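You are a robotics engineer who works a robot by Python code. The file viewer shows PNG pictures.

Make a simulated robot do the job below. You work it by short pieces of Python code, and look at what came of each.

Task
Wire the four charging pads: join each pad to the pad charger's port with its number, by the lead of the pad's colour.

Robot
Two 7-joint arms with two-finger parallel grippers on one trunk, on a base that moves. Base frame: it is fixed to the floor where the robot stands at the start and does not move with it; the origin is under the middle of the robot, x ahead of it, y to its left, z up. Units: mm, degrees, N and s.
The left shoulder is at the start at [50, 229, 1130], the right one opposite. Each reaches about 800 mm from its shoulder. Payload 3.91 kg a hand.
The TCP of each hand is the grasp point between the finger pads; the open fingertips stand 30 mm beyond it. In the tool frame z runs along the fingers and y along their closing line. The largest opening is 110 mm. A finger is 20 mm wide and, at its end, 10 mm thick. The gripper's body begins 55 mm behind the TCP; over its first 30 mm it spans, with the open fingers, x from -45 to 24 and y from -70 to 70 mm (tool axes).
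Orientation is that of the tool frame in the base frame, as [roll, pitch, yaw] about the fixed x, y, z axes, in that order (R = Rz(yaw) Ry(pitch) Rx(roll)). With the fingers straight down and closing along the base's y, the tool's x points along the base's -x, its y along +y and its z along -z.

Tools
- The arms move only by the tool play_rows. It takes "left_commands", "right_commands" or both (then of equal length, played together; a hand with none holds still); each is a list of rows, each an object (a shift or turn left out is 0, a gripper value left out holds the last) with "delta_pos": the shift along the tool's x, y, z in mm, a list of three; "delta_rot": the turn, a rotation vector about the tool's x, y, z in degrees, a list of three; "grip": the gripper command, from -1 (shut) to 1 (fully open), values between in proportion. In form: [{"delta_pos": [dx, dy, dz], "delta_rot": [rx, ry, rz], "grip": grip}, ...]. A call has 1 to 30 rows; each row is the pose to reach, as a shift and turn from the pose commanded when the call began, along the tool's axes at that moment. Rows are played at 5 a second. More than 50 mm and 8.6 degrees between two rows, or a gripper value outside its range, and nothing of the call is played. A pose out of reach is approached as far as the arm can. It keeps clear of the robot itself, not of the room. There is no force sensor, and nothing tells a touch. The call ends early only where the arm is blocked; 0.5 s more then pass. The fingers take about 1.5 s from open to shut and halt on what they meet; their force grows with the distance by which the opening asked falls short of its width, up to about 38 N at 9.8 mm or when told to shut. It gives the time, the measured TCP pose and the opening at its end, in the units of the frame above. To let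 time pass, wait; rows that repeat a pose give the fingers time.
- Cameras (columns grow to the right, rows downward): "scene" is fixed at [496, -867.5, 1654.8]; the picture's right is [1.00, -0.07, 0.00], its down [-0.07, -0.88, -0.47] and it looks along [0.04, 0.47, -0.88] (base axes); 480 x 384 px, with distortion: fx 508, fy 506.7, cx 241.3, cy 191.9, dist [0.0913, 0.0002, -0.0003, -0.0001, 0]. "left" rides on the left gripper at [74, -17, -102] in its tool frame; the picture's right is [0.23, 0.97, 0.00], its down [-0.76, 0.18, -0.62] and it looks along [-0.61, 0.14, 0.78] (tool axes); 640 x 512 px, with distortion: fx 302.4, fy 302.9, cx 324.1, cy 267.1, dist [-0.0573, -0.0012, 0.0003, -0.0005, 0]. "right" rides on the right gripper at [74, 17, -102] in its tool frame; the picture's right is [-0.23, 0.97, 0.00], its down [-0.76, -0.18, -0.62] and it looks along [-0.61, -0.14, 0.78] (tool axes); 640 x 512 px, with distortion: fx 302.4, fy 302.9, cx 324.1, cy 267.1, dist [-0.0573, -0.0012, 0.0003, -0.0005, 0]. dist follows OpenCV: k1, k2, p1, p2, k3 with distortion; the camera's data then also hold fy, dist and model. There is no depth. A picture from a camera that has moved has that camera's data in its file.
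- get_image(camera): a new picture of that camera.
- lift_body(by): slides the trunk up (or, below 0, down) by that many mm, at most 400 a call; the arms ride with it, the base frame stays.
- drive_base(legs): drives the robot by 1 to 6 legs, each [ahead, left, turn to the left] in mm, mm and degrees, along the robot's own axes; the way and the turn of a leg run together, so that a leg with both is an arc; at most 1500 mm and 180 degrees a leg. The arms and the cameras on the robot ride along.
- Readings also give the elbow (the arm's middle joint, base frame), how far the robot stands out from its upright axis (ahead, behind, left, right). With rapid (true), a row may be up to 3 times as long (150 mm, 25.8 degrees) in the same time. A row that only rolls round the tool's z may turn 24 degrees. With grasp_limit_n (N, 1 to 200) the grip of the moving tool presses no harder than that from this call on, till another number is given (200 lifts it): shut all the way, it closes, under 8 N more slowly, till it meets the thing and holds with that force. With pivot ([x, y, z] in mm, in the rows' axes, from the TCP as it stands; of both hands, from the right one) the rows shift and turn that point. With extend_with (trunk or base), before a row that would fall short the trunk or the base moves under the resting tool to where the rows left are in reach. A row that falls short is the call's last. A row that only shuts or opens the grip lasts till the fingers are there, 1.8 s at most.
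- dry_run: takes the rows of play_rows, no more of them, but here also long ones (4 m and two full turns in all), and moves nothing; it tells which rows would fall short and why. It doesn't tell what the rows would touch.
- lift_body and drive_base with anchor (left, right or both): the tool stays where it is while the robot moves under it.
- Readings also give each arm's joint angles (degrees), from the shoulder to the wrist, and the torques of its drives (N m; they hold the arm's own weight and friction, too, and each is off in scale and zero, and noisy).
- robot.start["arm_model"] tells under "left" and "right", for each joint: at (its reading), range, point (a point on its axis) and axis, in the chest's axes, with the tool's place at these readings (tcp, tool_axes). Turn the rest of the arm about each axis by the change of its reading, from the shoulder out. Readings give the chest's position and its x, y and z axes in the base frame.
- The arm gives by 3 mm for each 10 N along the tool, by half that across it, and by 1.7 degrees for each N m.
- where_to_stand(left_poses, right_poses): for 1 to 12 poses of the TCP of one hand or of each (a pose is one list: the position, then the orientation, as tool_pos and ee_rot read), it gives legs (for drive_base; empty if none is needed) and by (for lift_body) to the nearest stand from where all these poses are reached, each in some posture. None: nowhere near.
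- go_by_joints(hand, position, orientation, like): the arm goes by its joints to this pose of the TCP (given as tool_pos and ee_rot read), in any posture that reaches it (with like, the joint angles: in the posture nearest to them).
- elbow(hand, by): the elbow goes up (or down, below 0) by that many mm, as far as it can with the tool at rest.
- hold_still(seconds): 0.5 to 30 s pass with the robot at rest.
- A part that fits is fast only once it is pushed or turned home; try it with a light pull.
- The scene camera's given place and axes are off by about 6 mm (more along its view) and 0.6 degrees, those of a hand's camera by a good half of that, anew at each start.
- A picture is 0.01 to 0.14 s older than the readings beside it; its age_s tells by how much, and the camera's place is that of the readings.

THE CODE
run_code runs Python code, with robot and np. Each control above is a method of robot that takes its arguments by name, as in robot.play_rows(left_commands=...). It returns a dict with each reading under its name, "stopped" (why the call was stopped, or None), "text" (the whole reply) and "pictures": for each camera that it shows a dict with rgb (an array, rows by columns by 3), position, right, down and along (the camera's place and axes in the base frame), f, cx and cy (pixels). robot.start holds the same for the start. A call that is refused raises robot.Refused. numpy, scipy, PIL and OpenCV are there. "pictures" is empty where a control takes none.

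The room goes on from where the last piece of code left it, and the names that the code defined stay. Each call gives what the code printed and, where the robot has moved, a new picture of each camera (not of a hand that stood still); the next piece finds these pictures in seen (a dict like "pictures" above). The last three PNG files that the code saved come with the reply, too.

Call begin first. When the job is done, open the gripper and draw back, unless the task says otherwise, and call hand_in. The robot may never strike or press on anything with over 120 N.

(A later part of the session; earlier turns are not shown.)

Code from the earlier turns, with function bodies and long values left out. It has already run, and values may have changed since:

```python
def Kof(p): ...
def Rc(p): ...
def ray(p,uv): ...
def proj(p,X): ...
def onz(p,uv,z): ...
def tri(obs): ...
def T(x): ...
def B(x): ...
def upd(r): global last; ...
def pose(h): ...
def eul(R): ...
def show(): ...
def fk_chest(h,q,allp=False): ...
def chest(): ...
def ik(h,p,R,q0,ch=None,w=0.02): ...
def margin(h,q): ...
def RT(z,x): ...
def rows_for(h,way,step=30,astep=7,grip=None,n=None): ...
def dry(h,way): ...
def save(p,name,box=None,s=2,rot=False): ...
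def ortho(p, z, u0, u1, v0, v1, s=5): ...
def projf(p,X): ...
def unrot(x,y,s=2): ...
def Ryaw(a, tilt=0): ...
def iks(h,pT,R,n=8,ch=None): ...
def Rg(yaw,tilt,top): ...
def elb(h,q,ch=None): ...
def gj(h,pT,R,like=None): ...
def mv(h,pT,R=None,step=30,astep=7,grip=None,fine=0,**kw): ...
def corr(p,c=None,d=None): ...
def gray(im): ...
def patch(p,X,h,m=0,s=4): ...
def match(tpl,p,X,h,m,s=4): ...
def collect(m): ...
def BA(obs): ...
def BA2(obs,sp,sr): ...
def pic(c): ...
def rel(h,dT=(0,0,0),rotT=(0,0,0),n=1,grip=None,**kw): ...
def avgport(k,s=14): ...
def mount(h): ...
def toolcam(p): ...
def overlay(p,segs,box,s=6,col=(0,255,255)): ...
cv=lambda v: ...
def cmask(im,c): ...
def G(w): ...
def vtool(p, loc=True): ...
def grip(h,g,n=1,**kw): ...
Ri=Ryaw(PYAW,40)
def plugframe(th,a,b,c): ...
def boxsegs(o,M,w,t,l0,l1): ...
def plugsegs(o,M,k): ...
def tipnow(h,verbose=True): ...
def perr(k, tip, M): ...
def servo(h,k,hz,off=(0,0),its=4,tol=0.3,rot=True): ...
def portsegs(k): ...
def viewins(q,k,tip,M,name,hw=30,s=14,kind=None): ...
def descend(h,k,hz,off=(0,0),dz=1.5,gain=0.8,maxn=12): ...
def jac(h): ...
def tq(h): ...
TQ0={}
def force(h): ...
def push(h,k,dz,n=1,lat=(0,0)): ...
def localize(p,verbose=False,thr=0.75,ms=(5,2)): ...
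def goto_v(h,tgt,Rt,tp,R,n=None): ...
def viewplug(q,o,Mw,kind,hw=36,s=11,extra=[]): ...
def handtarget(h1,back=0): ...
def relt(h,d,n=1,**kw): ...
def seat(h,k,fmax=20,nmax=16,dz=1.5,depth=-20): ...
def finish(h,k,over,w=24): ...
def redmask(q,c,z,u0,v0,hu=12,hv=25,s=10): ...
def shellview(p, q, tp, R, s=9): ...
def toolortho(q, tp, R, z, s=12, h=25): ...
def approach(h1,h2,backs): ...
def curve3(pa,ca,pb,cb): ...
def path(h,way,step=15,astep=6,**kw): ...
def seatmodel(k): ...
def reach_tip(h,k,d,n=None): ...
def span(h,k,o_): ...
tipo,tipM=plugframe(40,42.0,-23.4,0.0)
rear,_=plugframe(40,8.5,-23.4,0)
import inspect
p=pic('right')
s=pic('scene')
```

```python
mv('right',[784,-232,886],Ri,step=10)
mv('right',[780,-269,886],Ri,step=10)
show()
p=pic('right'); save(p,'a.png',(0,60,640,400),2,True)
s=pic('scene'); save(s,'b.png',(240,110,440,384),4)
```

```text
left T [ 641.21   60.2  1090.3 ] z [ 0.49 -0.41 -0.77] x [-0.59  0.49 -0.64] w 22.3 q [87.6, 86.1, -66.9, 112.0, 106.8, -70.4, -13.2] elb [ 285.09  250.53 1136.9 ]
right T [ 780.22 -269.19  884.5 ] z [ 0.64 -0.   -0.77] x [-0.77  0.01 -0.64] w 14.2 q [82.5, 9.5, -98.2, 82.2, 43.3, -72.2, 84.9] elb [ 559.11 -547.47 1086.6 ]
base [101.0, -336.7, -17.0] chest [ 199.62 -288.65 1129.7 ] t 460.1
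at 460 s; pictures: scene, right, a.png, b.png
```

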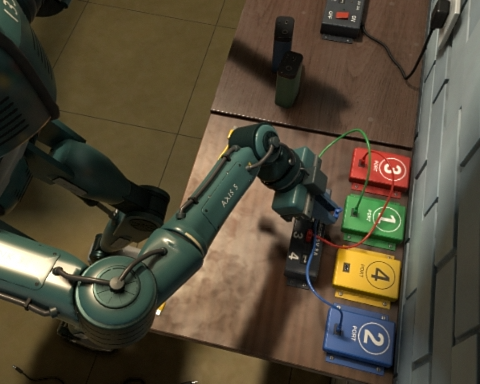

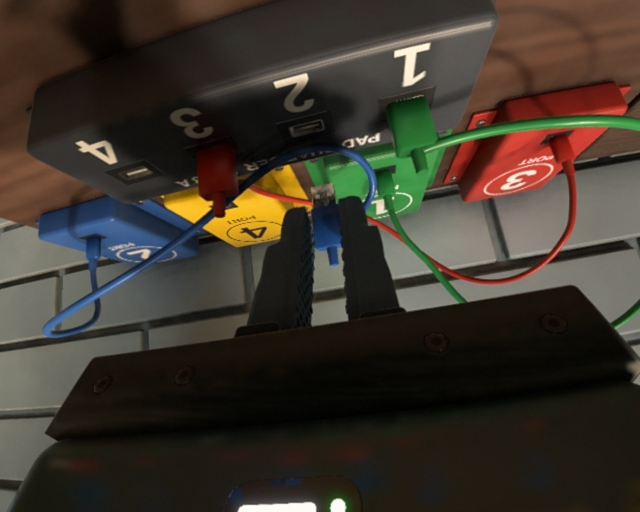

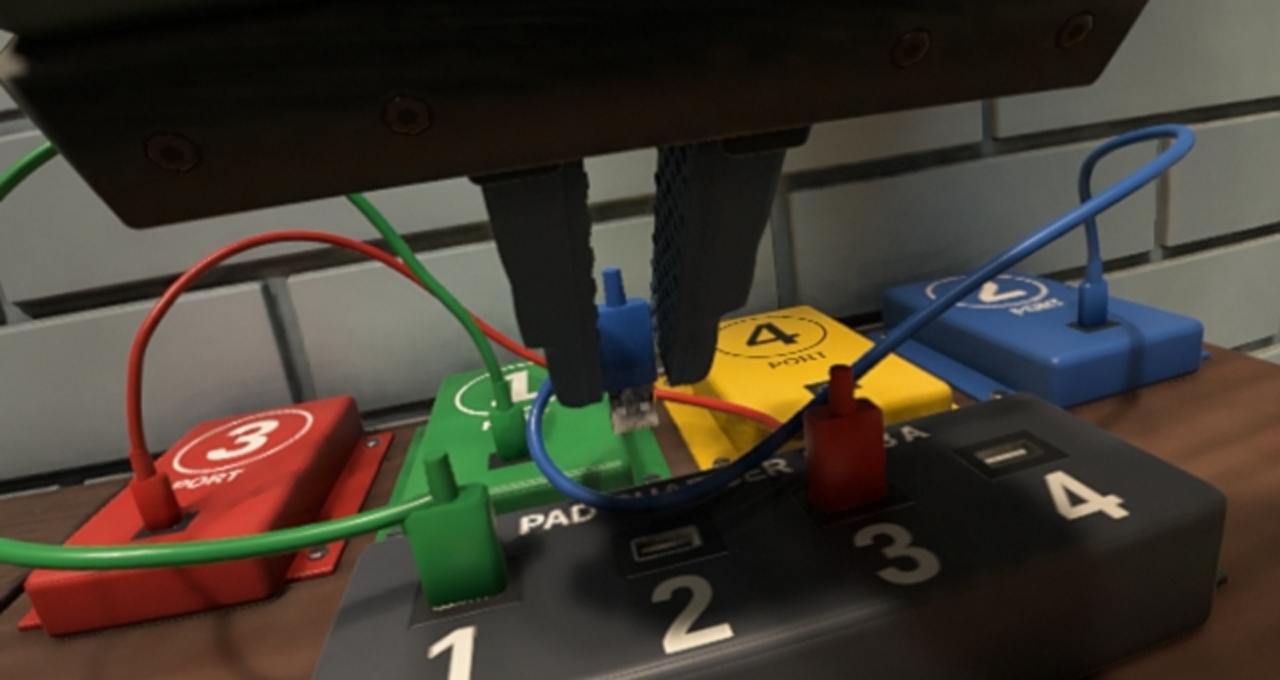

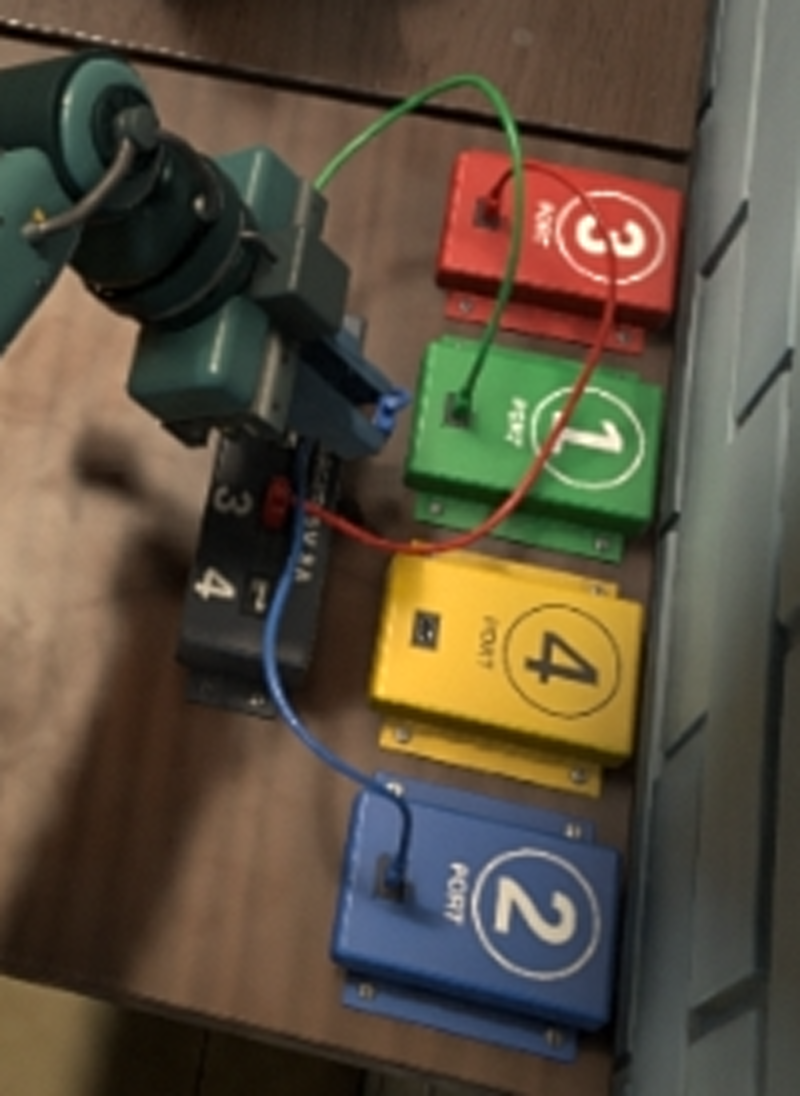

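```python
mv('right',[760,-269,885],Ri,step=6)
p=pic('right'); save(p,'a.png',(180,60,460,300),4,True)
mv('right',[743.5,-269,885],Ri,step=6)
show()
p=pic('right'); save(p,'b.png',(180,60,460,300),4,True)
s=pic('scene'); save(s,'c.png',(240,110,440,384),4)
```

```text
left T [ 641.22   60.52 1090.2 ] z [ 0.49 -0.41 -0.77] x [-0.59  0.49 -0.64] w 22.3 q [87.8, 85.9, -66.7, 111.9, 106.9, -70.8, -13.1] elb [ 288.72  248.01 1136.1 ]
right T [ 744.19 -269.71  883.2 ] z [ 0.64 -0.   -0.77] x [-0.77  0.01 -0.64] w 14.2 q [83.2, 11.3, -99.6, 91.0, 42.1, -76.4, 90.7] elb [ 558.22 -556.25 1088.3 ]
base [101.0, -336.7, -17.0] chest [ 199.94 -288.66 1127.5 ] t 462.1
at 462 s; pictures: scene, right, a.png, b.png, c.png
```

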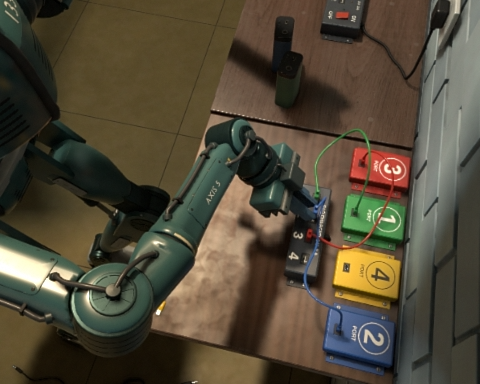

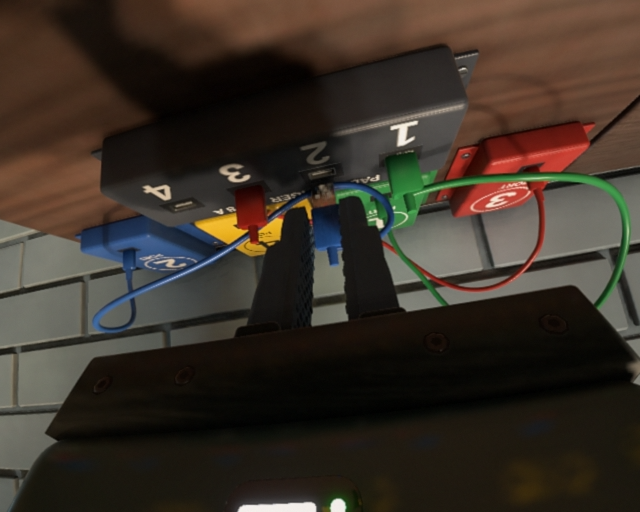

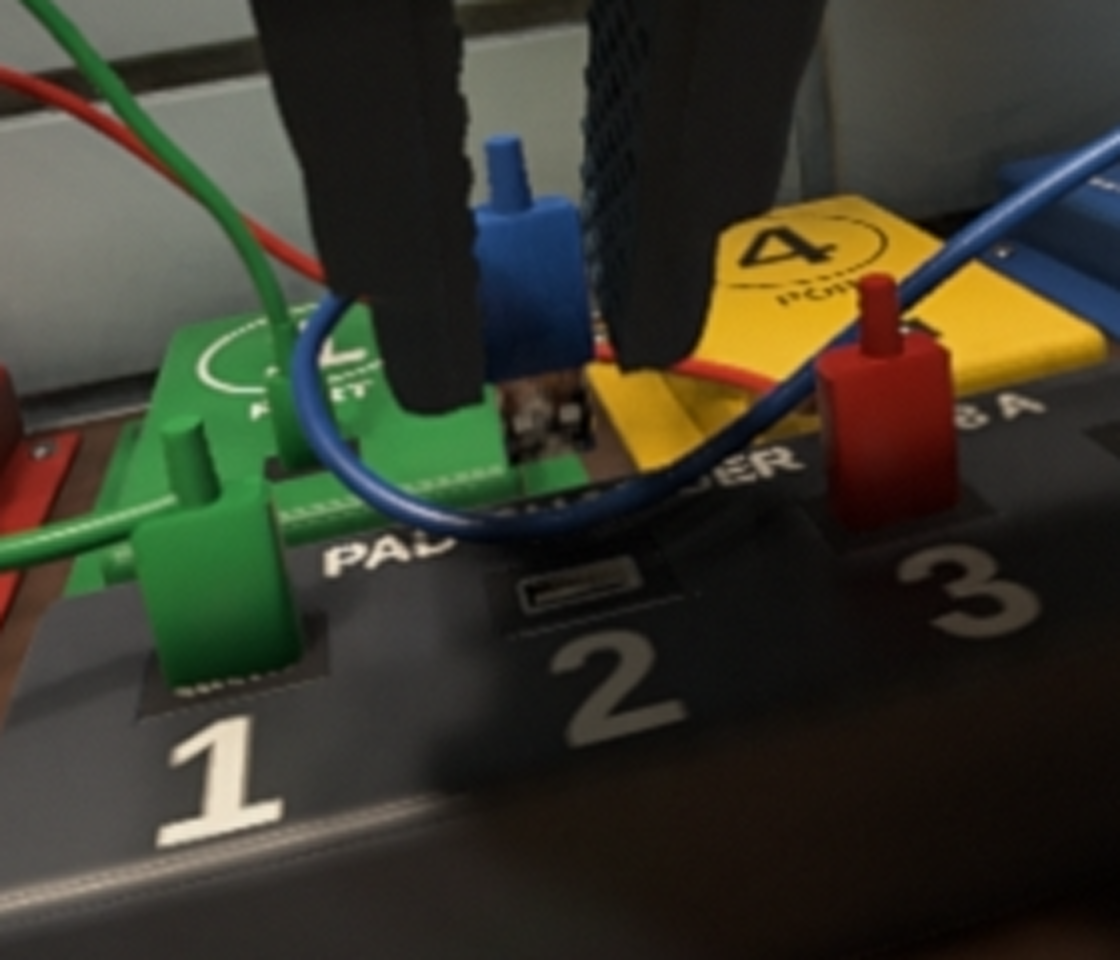

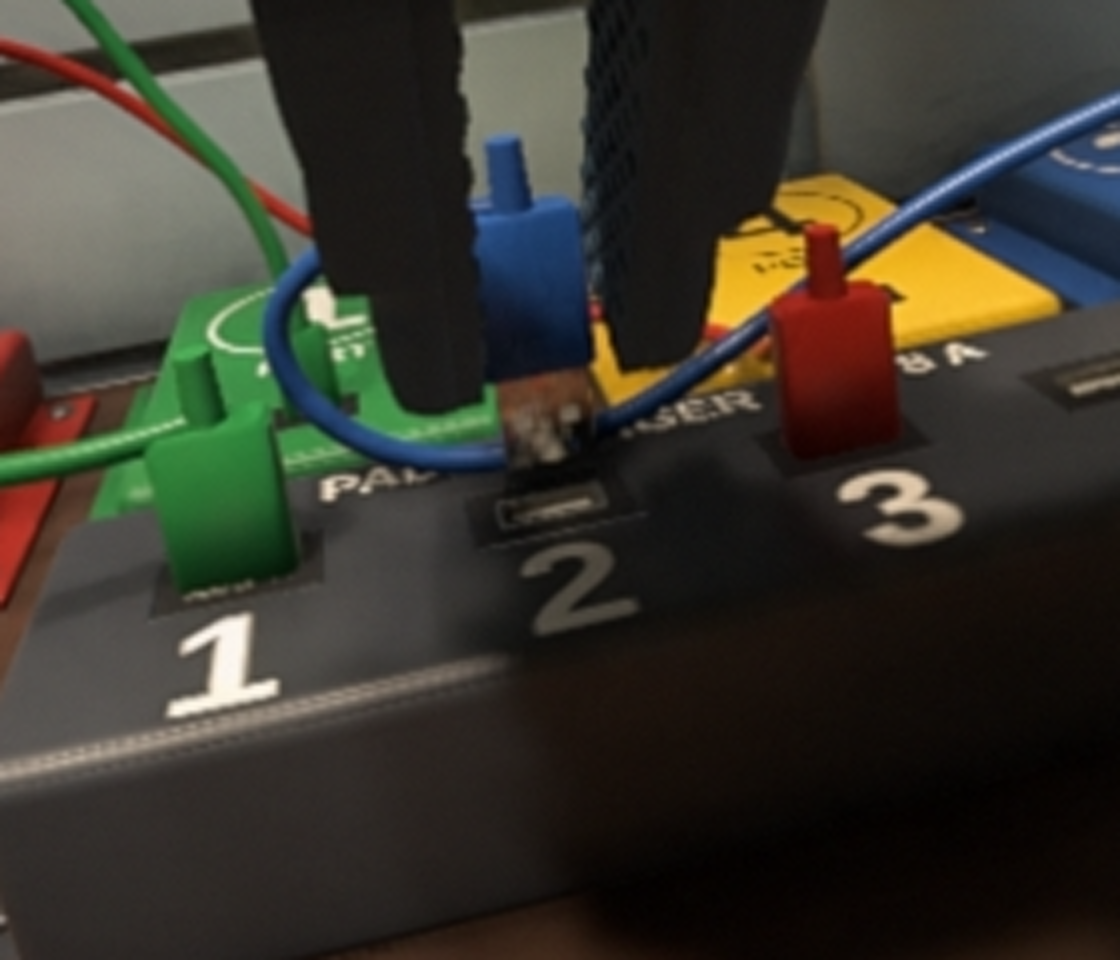

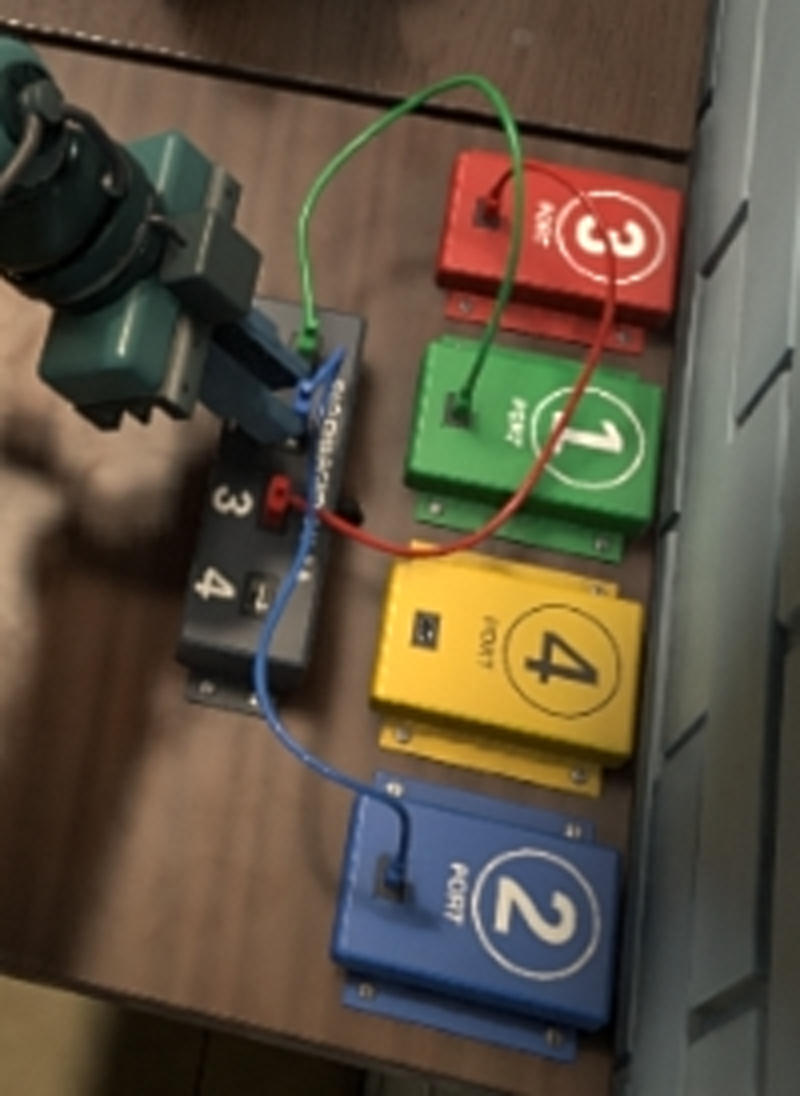

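```python
plugframe(40,42.0,-23.4,-0.3)
print(tipo,tipM)
r=tipnow('right'); print(type(r),len(r))
import dis
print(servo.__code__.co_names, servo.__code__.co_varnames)
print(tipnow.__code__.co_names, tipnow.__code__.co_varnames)
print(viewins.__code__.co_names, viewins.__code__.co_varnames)
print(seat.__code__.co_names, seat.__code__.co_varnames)
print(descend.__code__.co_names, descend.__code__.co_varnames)
```

```text
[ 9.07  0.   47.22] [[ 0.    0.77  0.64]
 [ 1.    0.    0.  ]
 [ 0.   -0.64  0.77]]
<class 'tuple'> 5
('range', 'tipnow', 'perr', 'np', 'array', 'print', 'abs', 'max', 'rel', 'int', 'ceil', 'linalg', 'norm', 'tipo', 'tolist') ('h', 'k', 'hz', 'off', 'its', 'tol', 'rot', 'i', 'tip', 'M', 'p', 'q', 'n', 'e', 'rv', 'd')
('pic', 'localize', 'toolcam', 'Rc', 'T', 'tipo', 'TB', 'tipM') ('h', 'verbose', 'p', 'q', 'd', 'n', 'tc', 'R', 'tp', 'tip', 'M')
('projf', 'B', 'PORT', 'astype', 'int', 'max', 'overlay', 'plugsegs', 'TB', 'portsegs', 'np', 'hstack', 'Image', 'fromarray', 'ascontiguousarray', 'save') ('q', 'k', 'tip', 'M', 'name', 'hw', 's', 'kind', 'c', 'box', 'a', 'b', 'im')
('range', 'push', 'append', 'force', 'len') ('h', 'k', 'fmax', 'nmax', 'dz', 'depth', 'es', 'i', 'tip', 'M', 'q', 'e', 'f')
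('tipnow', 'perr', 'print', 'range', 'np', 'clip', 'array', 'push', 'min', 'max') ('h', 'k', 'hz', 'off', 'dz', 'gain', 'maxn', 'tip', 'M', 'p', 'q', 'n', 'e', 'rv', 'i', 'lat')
at 462 s; pictures: none, as the robot has not moved
```

```python
r=servo('right','2',5)
tip,M,p,q,n=tipnow('right')
print(perr('2',tip,M),n)
viewins(q,'2',tip,M,'a.png',hw=34,s=9)
```

```text
tip [ 1.78 -0.56  6.57] rot [ 0.07 -0.04 -0.26] n 6
  tip [-0.05 -0.46  4.36] rot [ 0.09 -0.07 -0.21] n 6
  tip [-0.5   0.61  5.24] rot [ 0.08 -0.1  -0.22] n 6
  tip [-0.34  0.56  5.35] rot [ 0.07 -0.1  -0.2 ] n 6
  tip [ 1.16 -1.03  4.42] rot [ 0.09 -0.08 -0.18] n 6
(array([ 1.16, -1.03,  4.42]), array([ 0.09, -0.08, -0.18])) 6
at 464 s; pictures: scene, a.png
```

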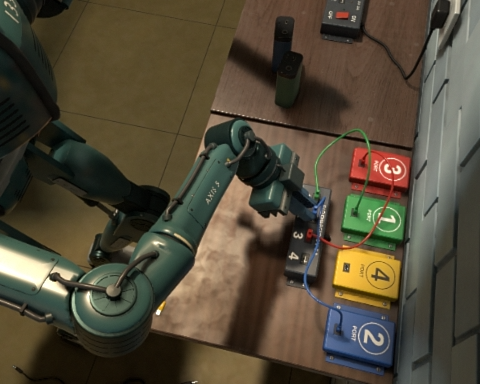

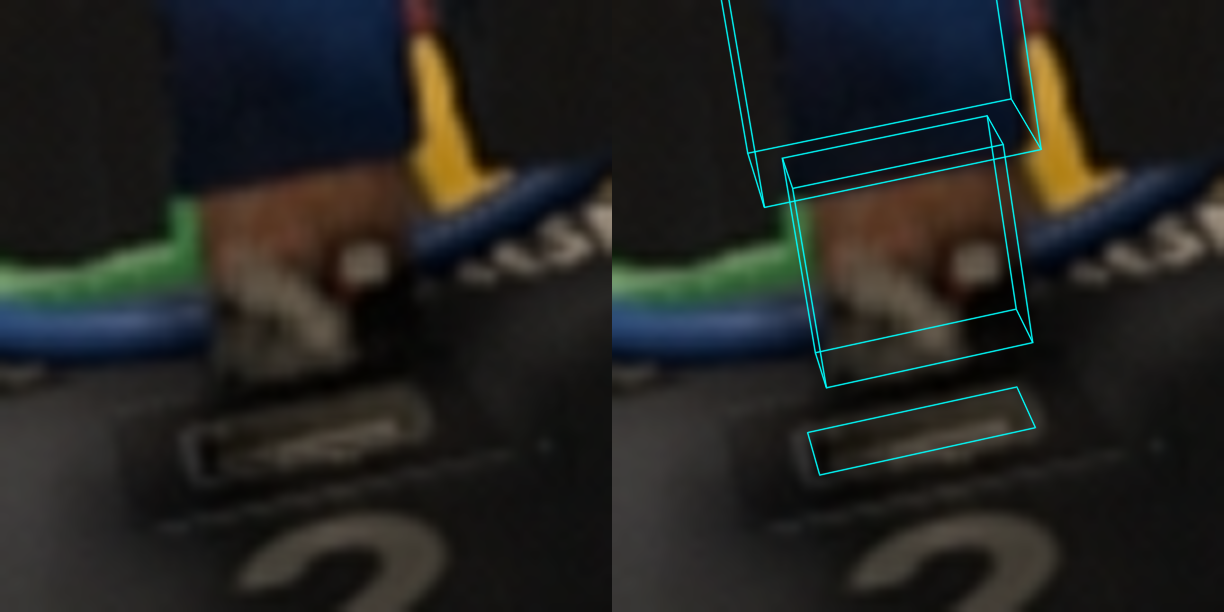

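```python
viewins(q,'2',tip,M,'a.png',hw=85,s=4)
from PIL import Image
im=q['rgb'][165:275,290:365]
im=np.clip((im.astype(float)/255)**0.55*255*1.2,0,255).astype(np.uint8)[::-1,::-1]
Image.fromarray(np.ascontiguousarray(im)).resize((75*10,110*10),Image.BICUBIC).save('b.png')
```

```text
at 464 s; pictures: a.png, b.png
```

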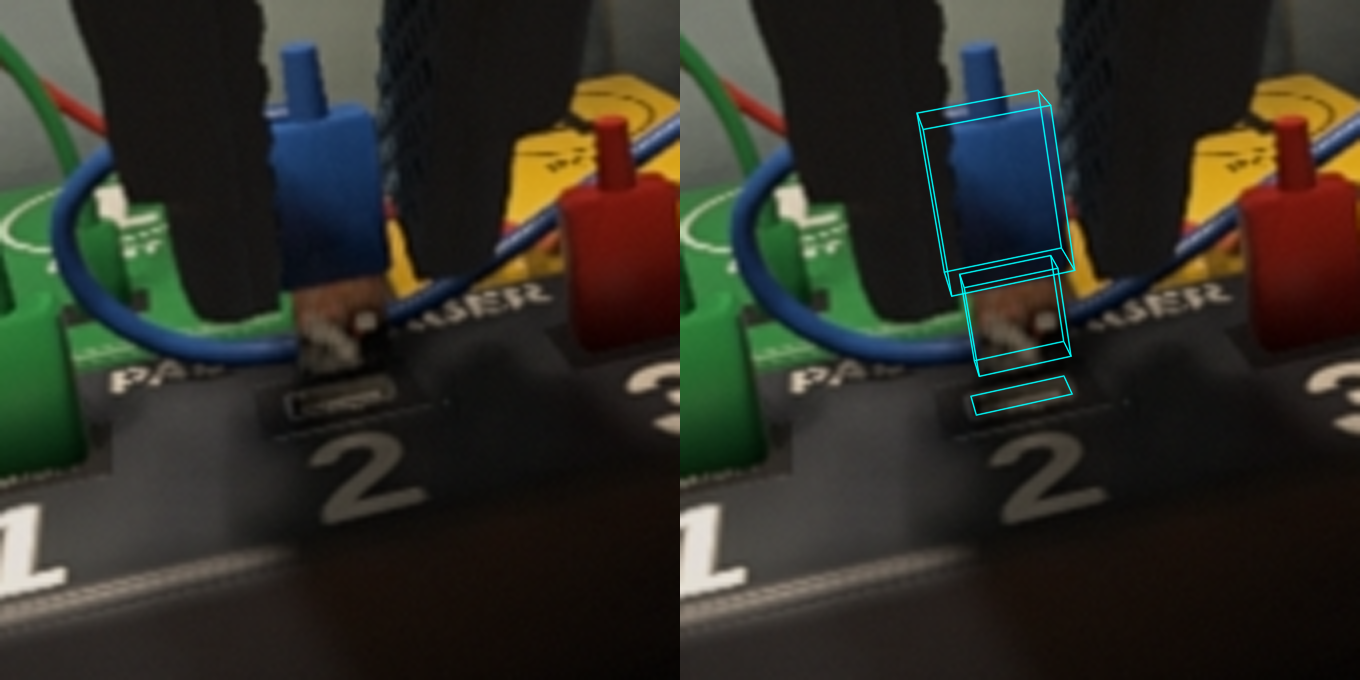

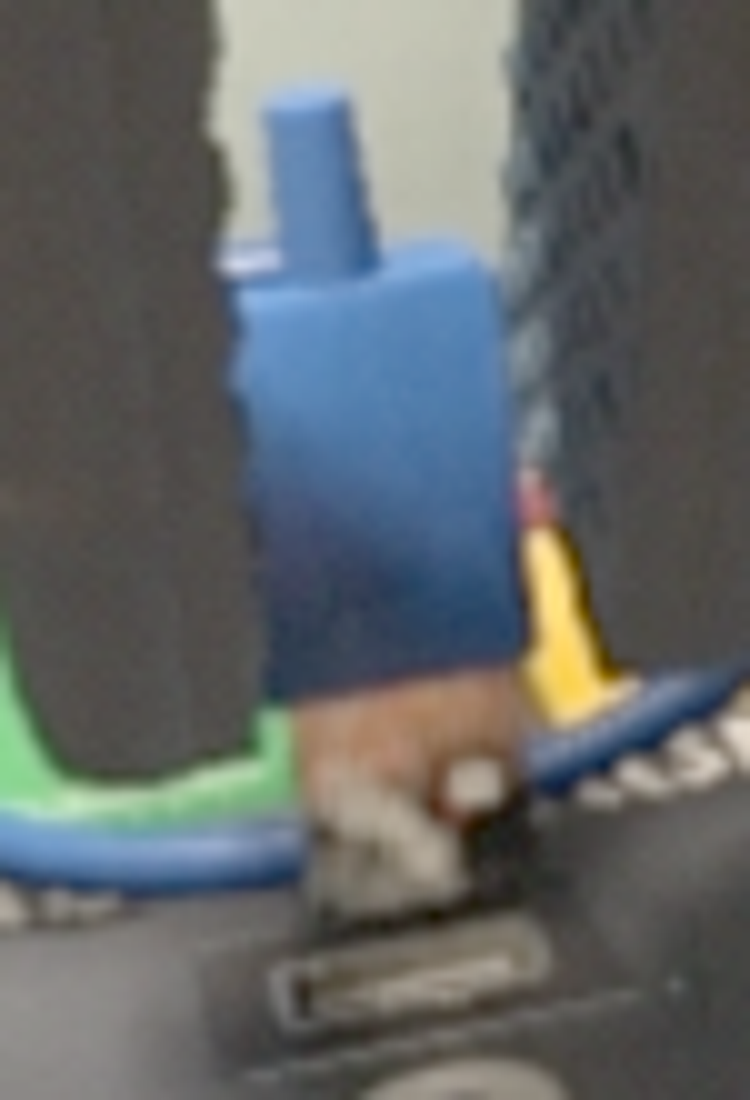

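```python
TQ0.pop('right',None)
r=descend('right','2',1.6)
tip,M,p,q,n=tipnow('right')
print(perr('2',tip,M),n)
viewins(q,'2',tip,M,'a.png',hw=34,s=9)
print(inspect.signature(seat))
```

```text
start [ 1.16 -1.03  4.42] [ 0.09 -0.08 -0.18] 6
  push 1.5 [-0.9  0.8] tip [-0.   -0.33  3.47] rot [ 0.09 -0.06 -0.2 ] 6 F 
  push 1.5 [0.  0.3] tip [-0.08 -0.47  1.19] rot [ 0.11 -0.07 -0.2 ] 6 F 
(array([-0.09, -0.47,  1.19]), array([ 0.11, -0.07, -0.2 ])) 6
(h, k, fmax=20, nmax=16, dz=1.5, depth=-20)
at 465 s; pictures: scene, right, a.png
```

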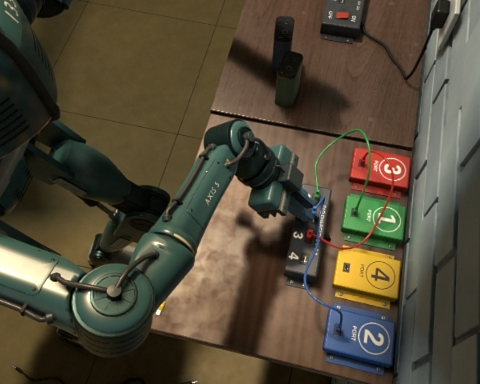

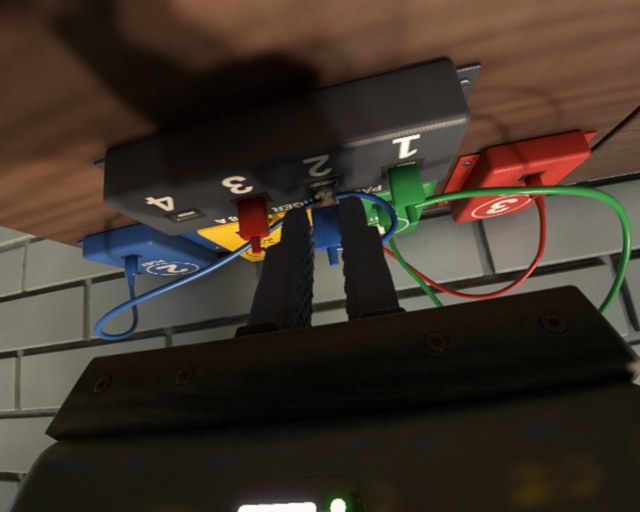

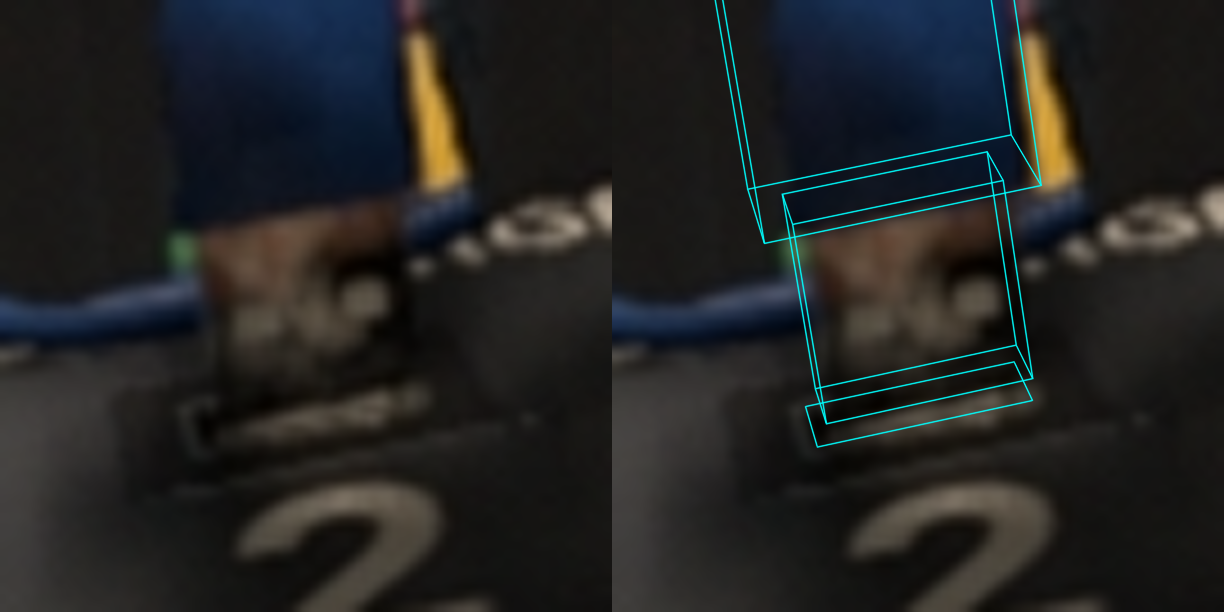

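```python
TQ0['right']=tq('right')
r=push('right','2',1.2,1,(0.0,0.4))
r=push('right','2',1.5,1,(0.0,0.0))
r=push('right','2',1.5,1,(0.0,0.0))
tip,M,p,q,n=tipnow('right')
viewins(q,'2',tip,M,'a.png',hw=34,s=9)
```

```text
push 1.2 [0.  0.4] tip [0.79 0.66 0.11] rot [ 0.1  -0.09 -0.15] 6 F [-1. -1.  0.]
  push 1.5 [0. 0.] tip [ 0.62  0.8  -0.01] rot [ 0.08 -0.07 -0.2 ] 6 F [ 0. -0. -2.]
  push 1.5 [0. 0.] tip [ 0.64  0.84 -0.13] rot [ 0.1   0.11 -0.17] 6 F [-0.  0. -4.]
at 466 s; pictures: scene, a.png
```

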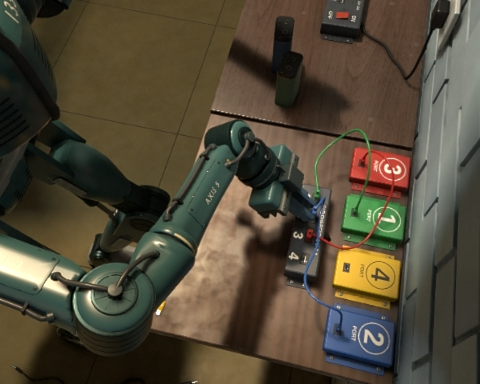

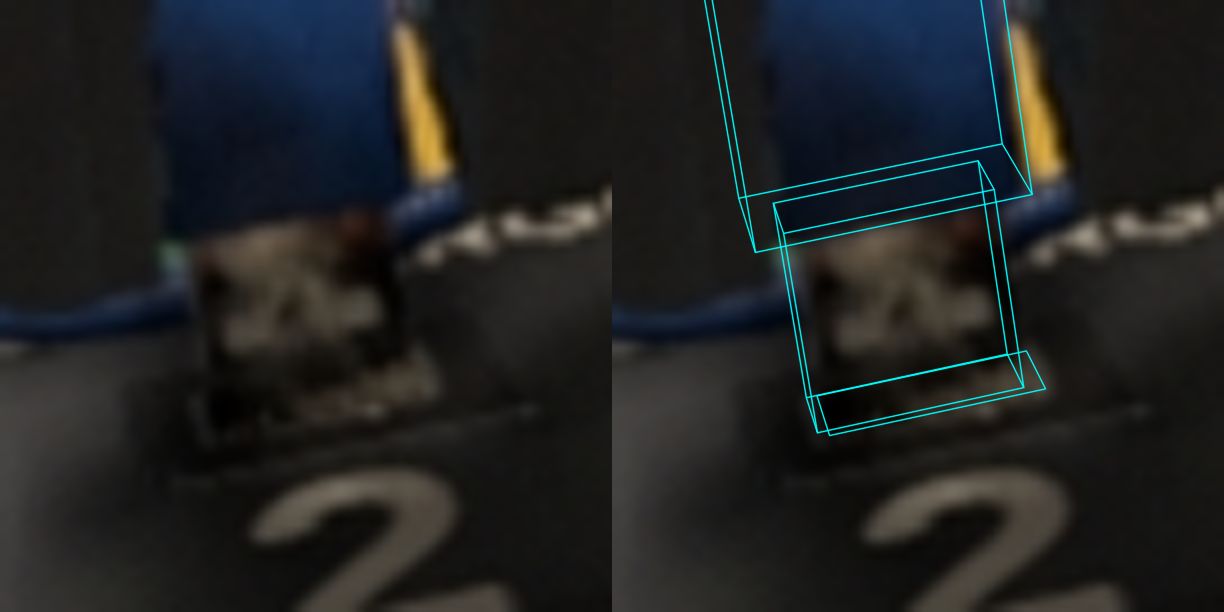

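```python
r=push('right','2',-2.0,1,(-0.5,-0.7))
for i in range(4):
    tip,M,q,e=r[:4]
    if e[2]<-0.9: break
    lat=np.clip(-0.9*e[:2],-0.8,0.8)
    r=push('right','2',0.4,1,tuple(lat))
tip,M,p,q,n=tipnow('right')
viewins(q,'2',tip,M,'a.png',hw=34,s=9)
```

```text
push -2.0 [-0.5 -0.7] tip [-0.35  0.22 -0.85] rot [-0.01 -0.11 -0.27] 6 F [-3. -4.  3.]
  push 0.4 [ 0.3 -0.2] tip [-0.5   0.21 -0.42] rot [-0.04 -0.15 -0.3 ] 6 F [-2. -4.  1.]
  push 0.4 [ 0.5 -0.2] tip [ 0.14  0.2  -0.94] rot [-0.1  -0.13 -0.32] 6 F [ 1. -3. -0.]
at 467 s; pictures: scene, a.png
```

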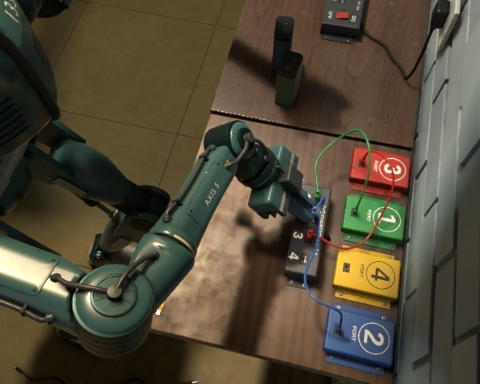

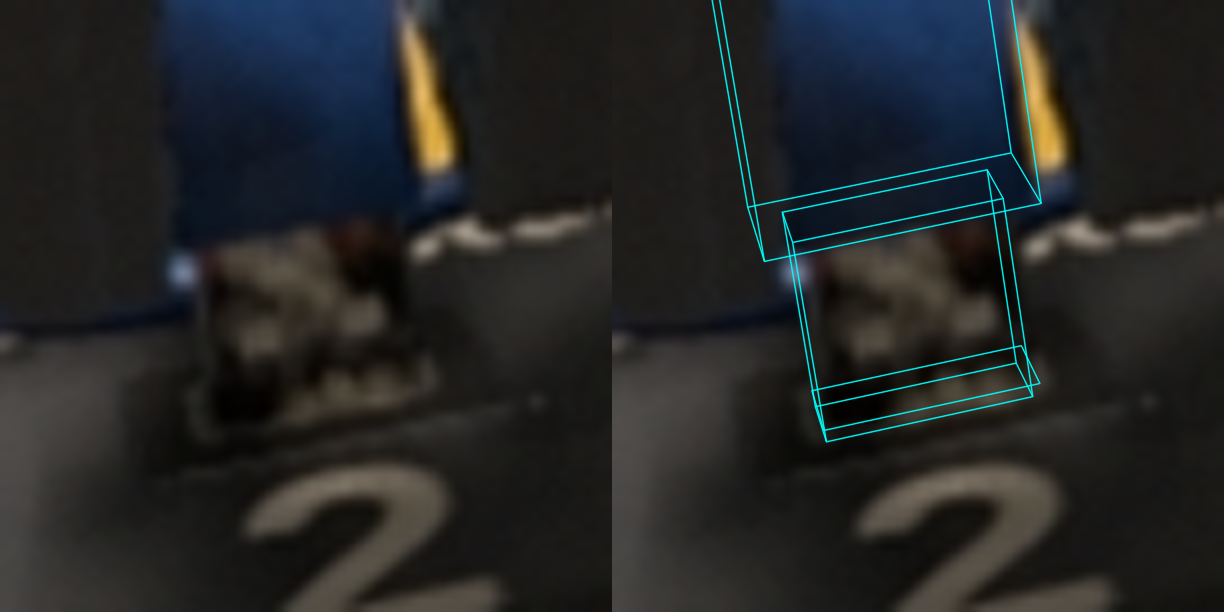

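```python
r=push('right','2',1.5,1,(0,0.3))
es=seat('right','2',fmax=16,nmax=8)
tip,M,p,q,n=tipnow('right')
viewins(q,'2',tip,M,'a.png',hw=60,s=5)
```

```text
push 1.5 [0.  0.3] tip [-0.16  0.53 -1.65] rot [-0.13 -0.05 -0.35] 6 F [-1. -5. -1.]
  push 1.5 [0 0] tip [-0.1   0.58 -2.39] rot [-0.1  -0.11 -0.32] 6 F [ 3. -2. -3.]
  push 1.5 [0 0] tip [-0.15  0.61 -3.36] rot [ 0.03 -0.05 -0.18] 6 F [ 3. -1. -5.]
  push 1.5 [0 0] tip [-0.2   0.61 -5.07] rot [-0.17  0.22 -0.38] 5 F [-0. -4. -3.]
  push 1.5 [0 0] tip [-0.21  0.61 -5.55] rot [-0.17  0.3  -0.36] 5 F [-0. -4. -5.]
  push 1.5 [0 0] tip [-0.18  0.61 -5.91] rot [-0.21  0.34 -0.3 ] 5 F [-0. -3. -5.]
  push 1.5 [0 0] tip [-0.13  0.62 -6.6 ] rot [-0.05  0.53 -0.09] 5 F [ 2. -1. -9.]
  push 1.5 [0 0] tip [-0.07  0.61 -6.89] rot [-0.13  0.61 -0.19] 5 F [  1.  -2. -10.]
  push 1.5 [0 0] tip [-0.14  0.62 -7.42] rot [-0.21  0.83 -0.26] 5 F [  2.  -2. -11.]
at 472 s; pictures: scene, right, a.png
```

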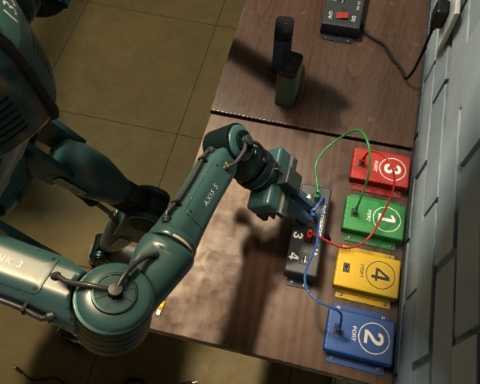

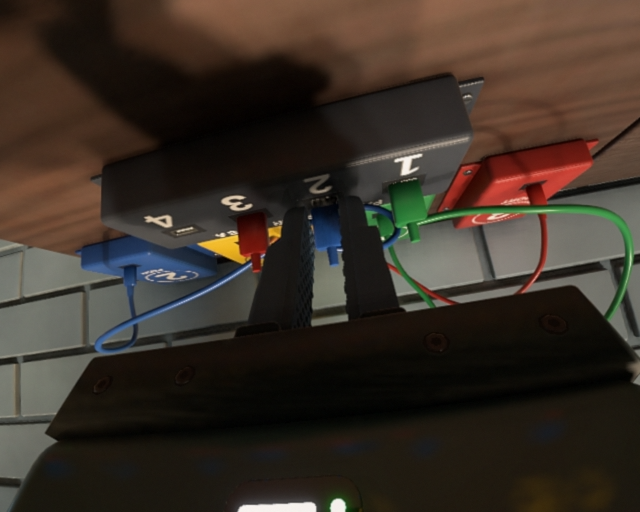

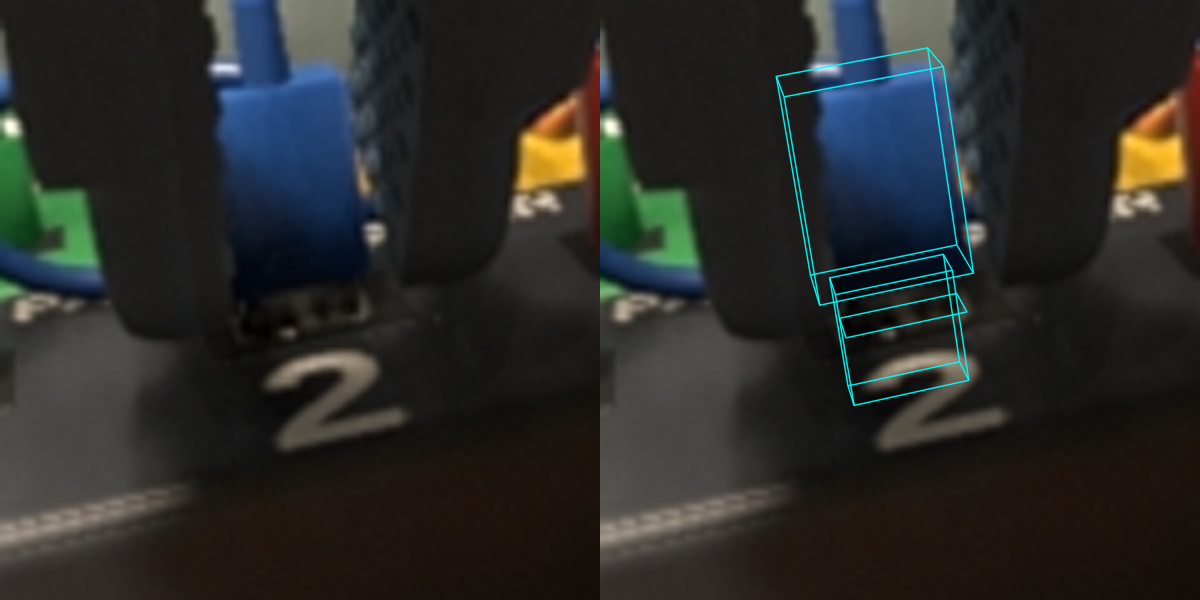

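```python
es=seat('right','2',fmax=17,nmax=8)
tip,M,p,q,n=tipnow('right')
viewins(q,'2',tip,M,'a.png',hw=60,s=5)
save(p,'b.png',(200,130,460,300),4,True)
```

```text
push 1.5 [0 0] tip [-0.15  0.63 -7.93] rot [-0.08  0.84 -0.15] 5 F [  3.   1. -13.]
  push 1.5 [0 0] tip [ -0.1    0.66 -11.18] rot [-0.05  0.69 -0.18] 5 F [  3.   1. -11.]
  push 1.5 [0 0] tip [ -0.03   0.66 -11.87] rot [-0.06  0.82 -0.15] 5 F [  2.   1. -12.]
  push 1.5 [0 0] tip [ -0.01   0.67 -11.93] rot [-0.1   0.84 -0.22] 5 F [  2.  -1. -13.]
  push 1.5 [0 0] tip [  0.02   0.66 -11.96] rot [-0.1   0.95 -0.17] 5 F [  3.   1. -16.]
  push 1.5 [0 0] tip [  0.1    0.66 -12.02] rot [ 0.02  1.22 -0.04] 5 F [  4.   2. -19.]
at 474 s; pictures: scene, right, a.png, b.png
```

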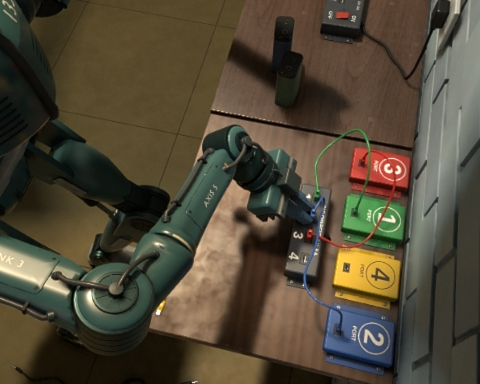

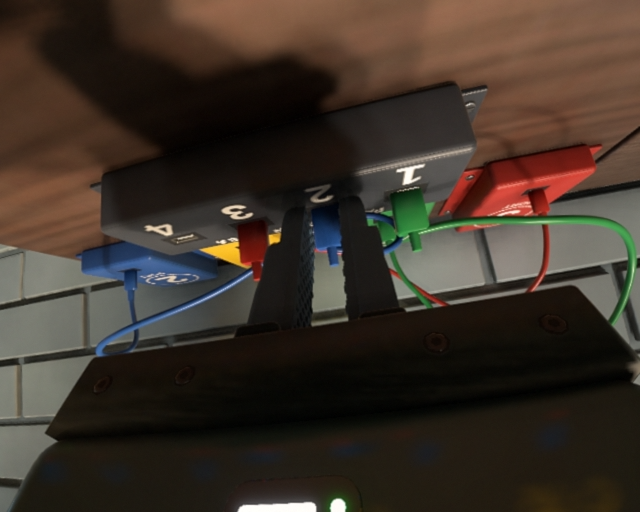

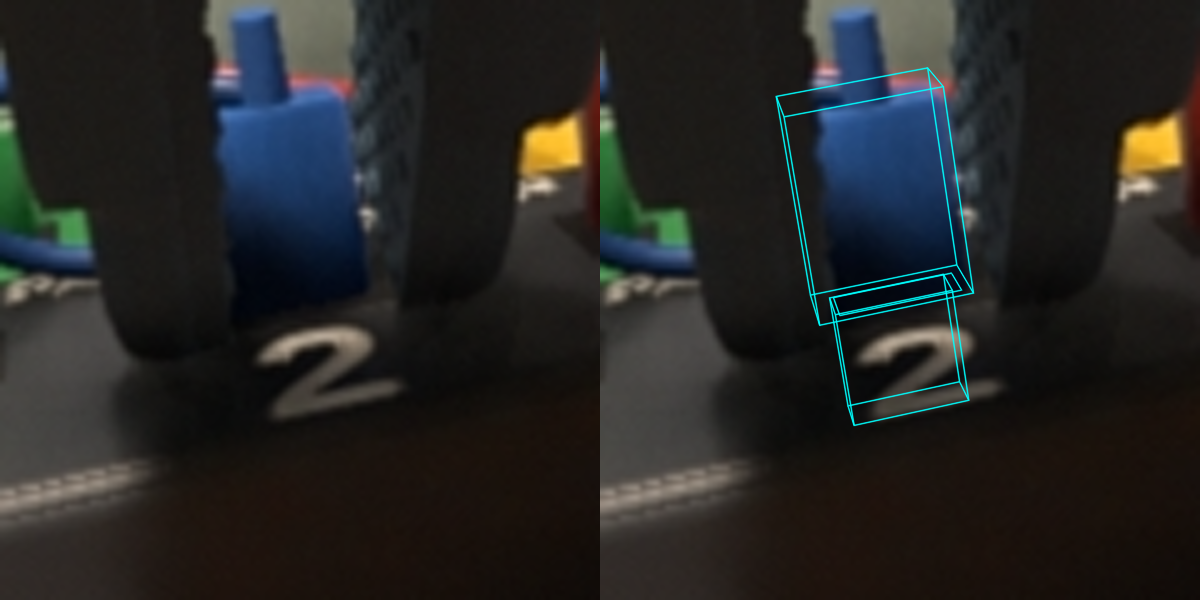

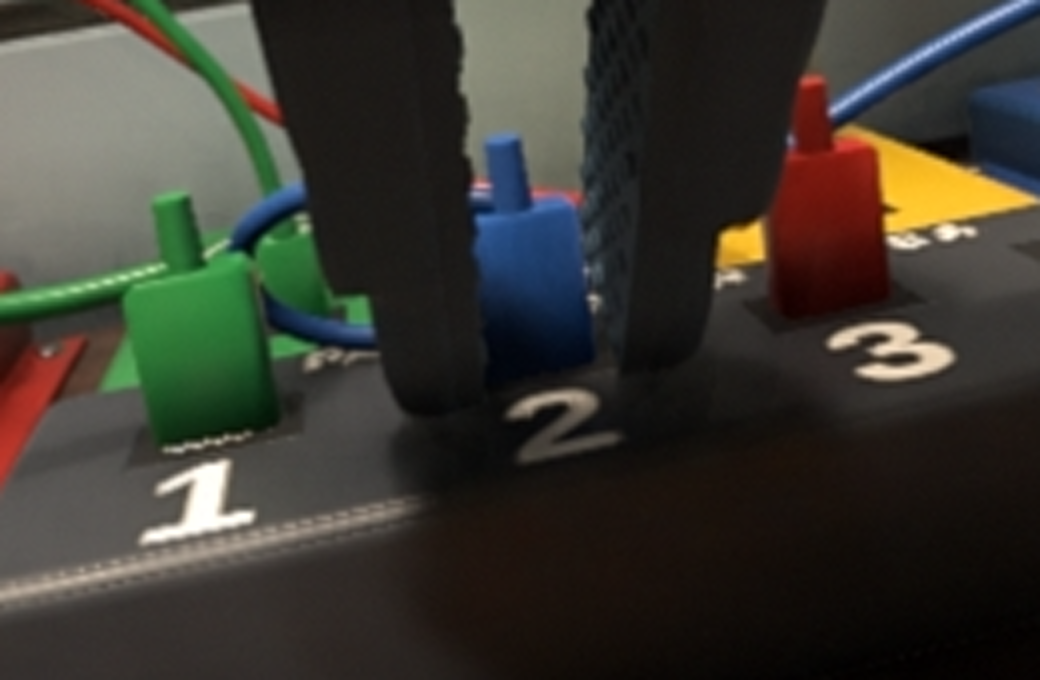

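```python
r=finish('right','2',12.0,w=22)
show()
p=pic('right'); save(p,'a.png',(140,60,520,300),3,True)
s=pic('scene'); save(s,'c.png',(240,110,440,384),4)
```

```text
push -12.0 [0 0] tip [ -0.06   0.69 -12.01] rot [ 0.   -0.13 -0.26] 5 F [-2. -4.  3.]
  push -3.5 [0 0] tip [ -0.14   0.66 -11.93] rot [-0.04 -0.34 -0.4 ] 5 F [-4. -5.  9.]
  push 13.1 [0 0] tip [  0.14   0.69 -11.96] rot [-0.07  0.94 -0.15] 5 F [  1.  -1. -13.]
  push -9.1 [0 0] tip [ -0.09   0.7  -11.92] rot [ 0.07 -0.18 -0.2 ] 5 F [ 2.  0. -0.]
left T [ 641.1    59.22 1090.9 ] z [ 0.49 -0.41 -0.77] x [-0.59  0.49 -0.64] w 22.3 q [87.6, 86.0, -66.9, 112.0, 106.8, -70.5, -13.2] elb [ 286.45  248.23 1134.4 ]
right T [ 706.32 -268.39  895.9 ] z [ 0.65 -0.   -0.76] x [-0.76  0.01 -0.65] w 22.6 q [83.5, 12.6, -99.0, 99.6, 41.1, -82.3, 95.4] elb [ 558.35 -564.6  1092.1 ]
base [101.0, -336.7, -17.0] chest [ 201.96 -288.75 1129.  ] t 479.4
at 479 s; pictures: scene, right, a.png, c.png
```

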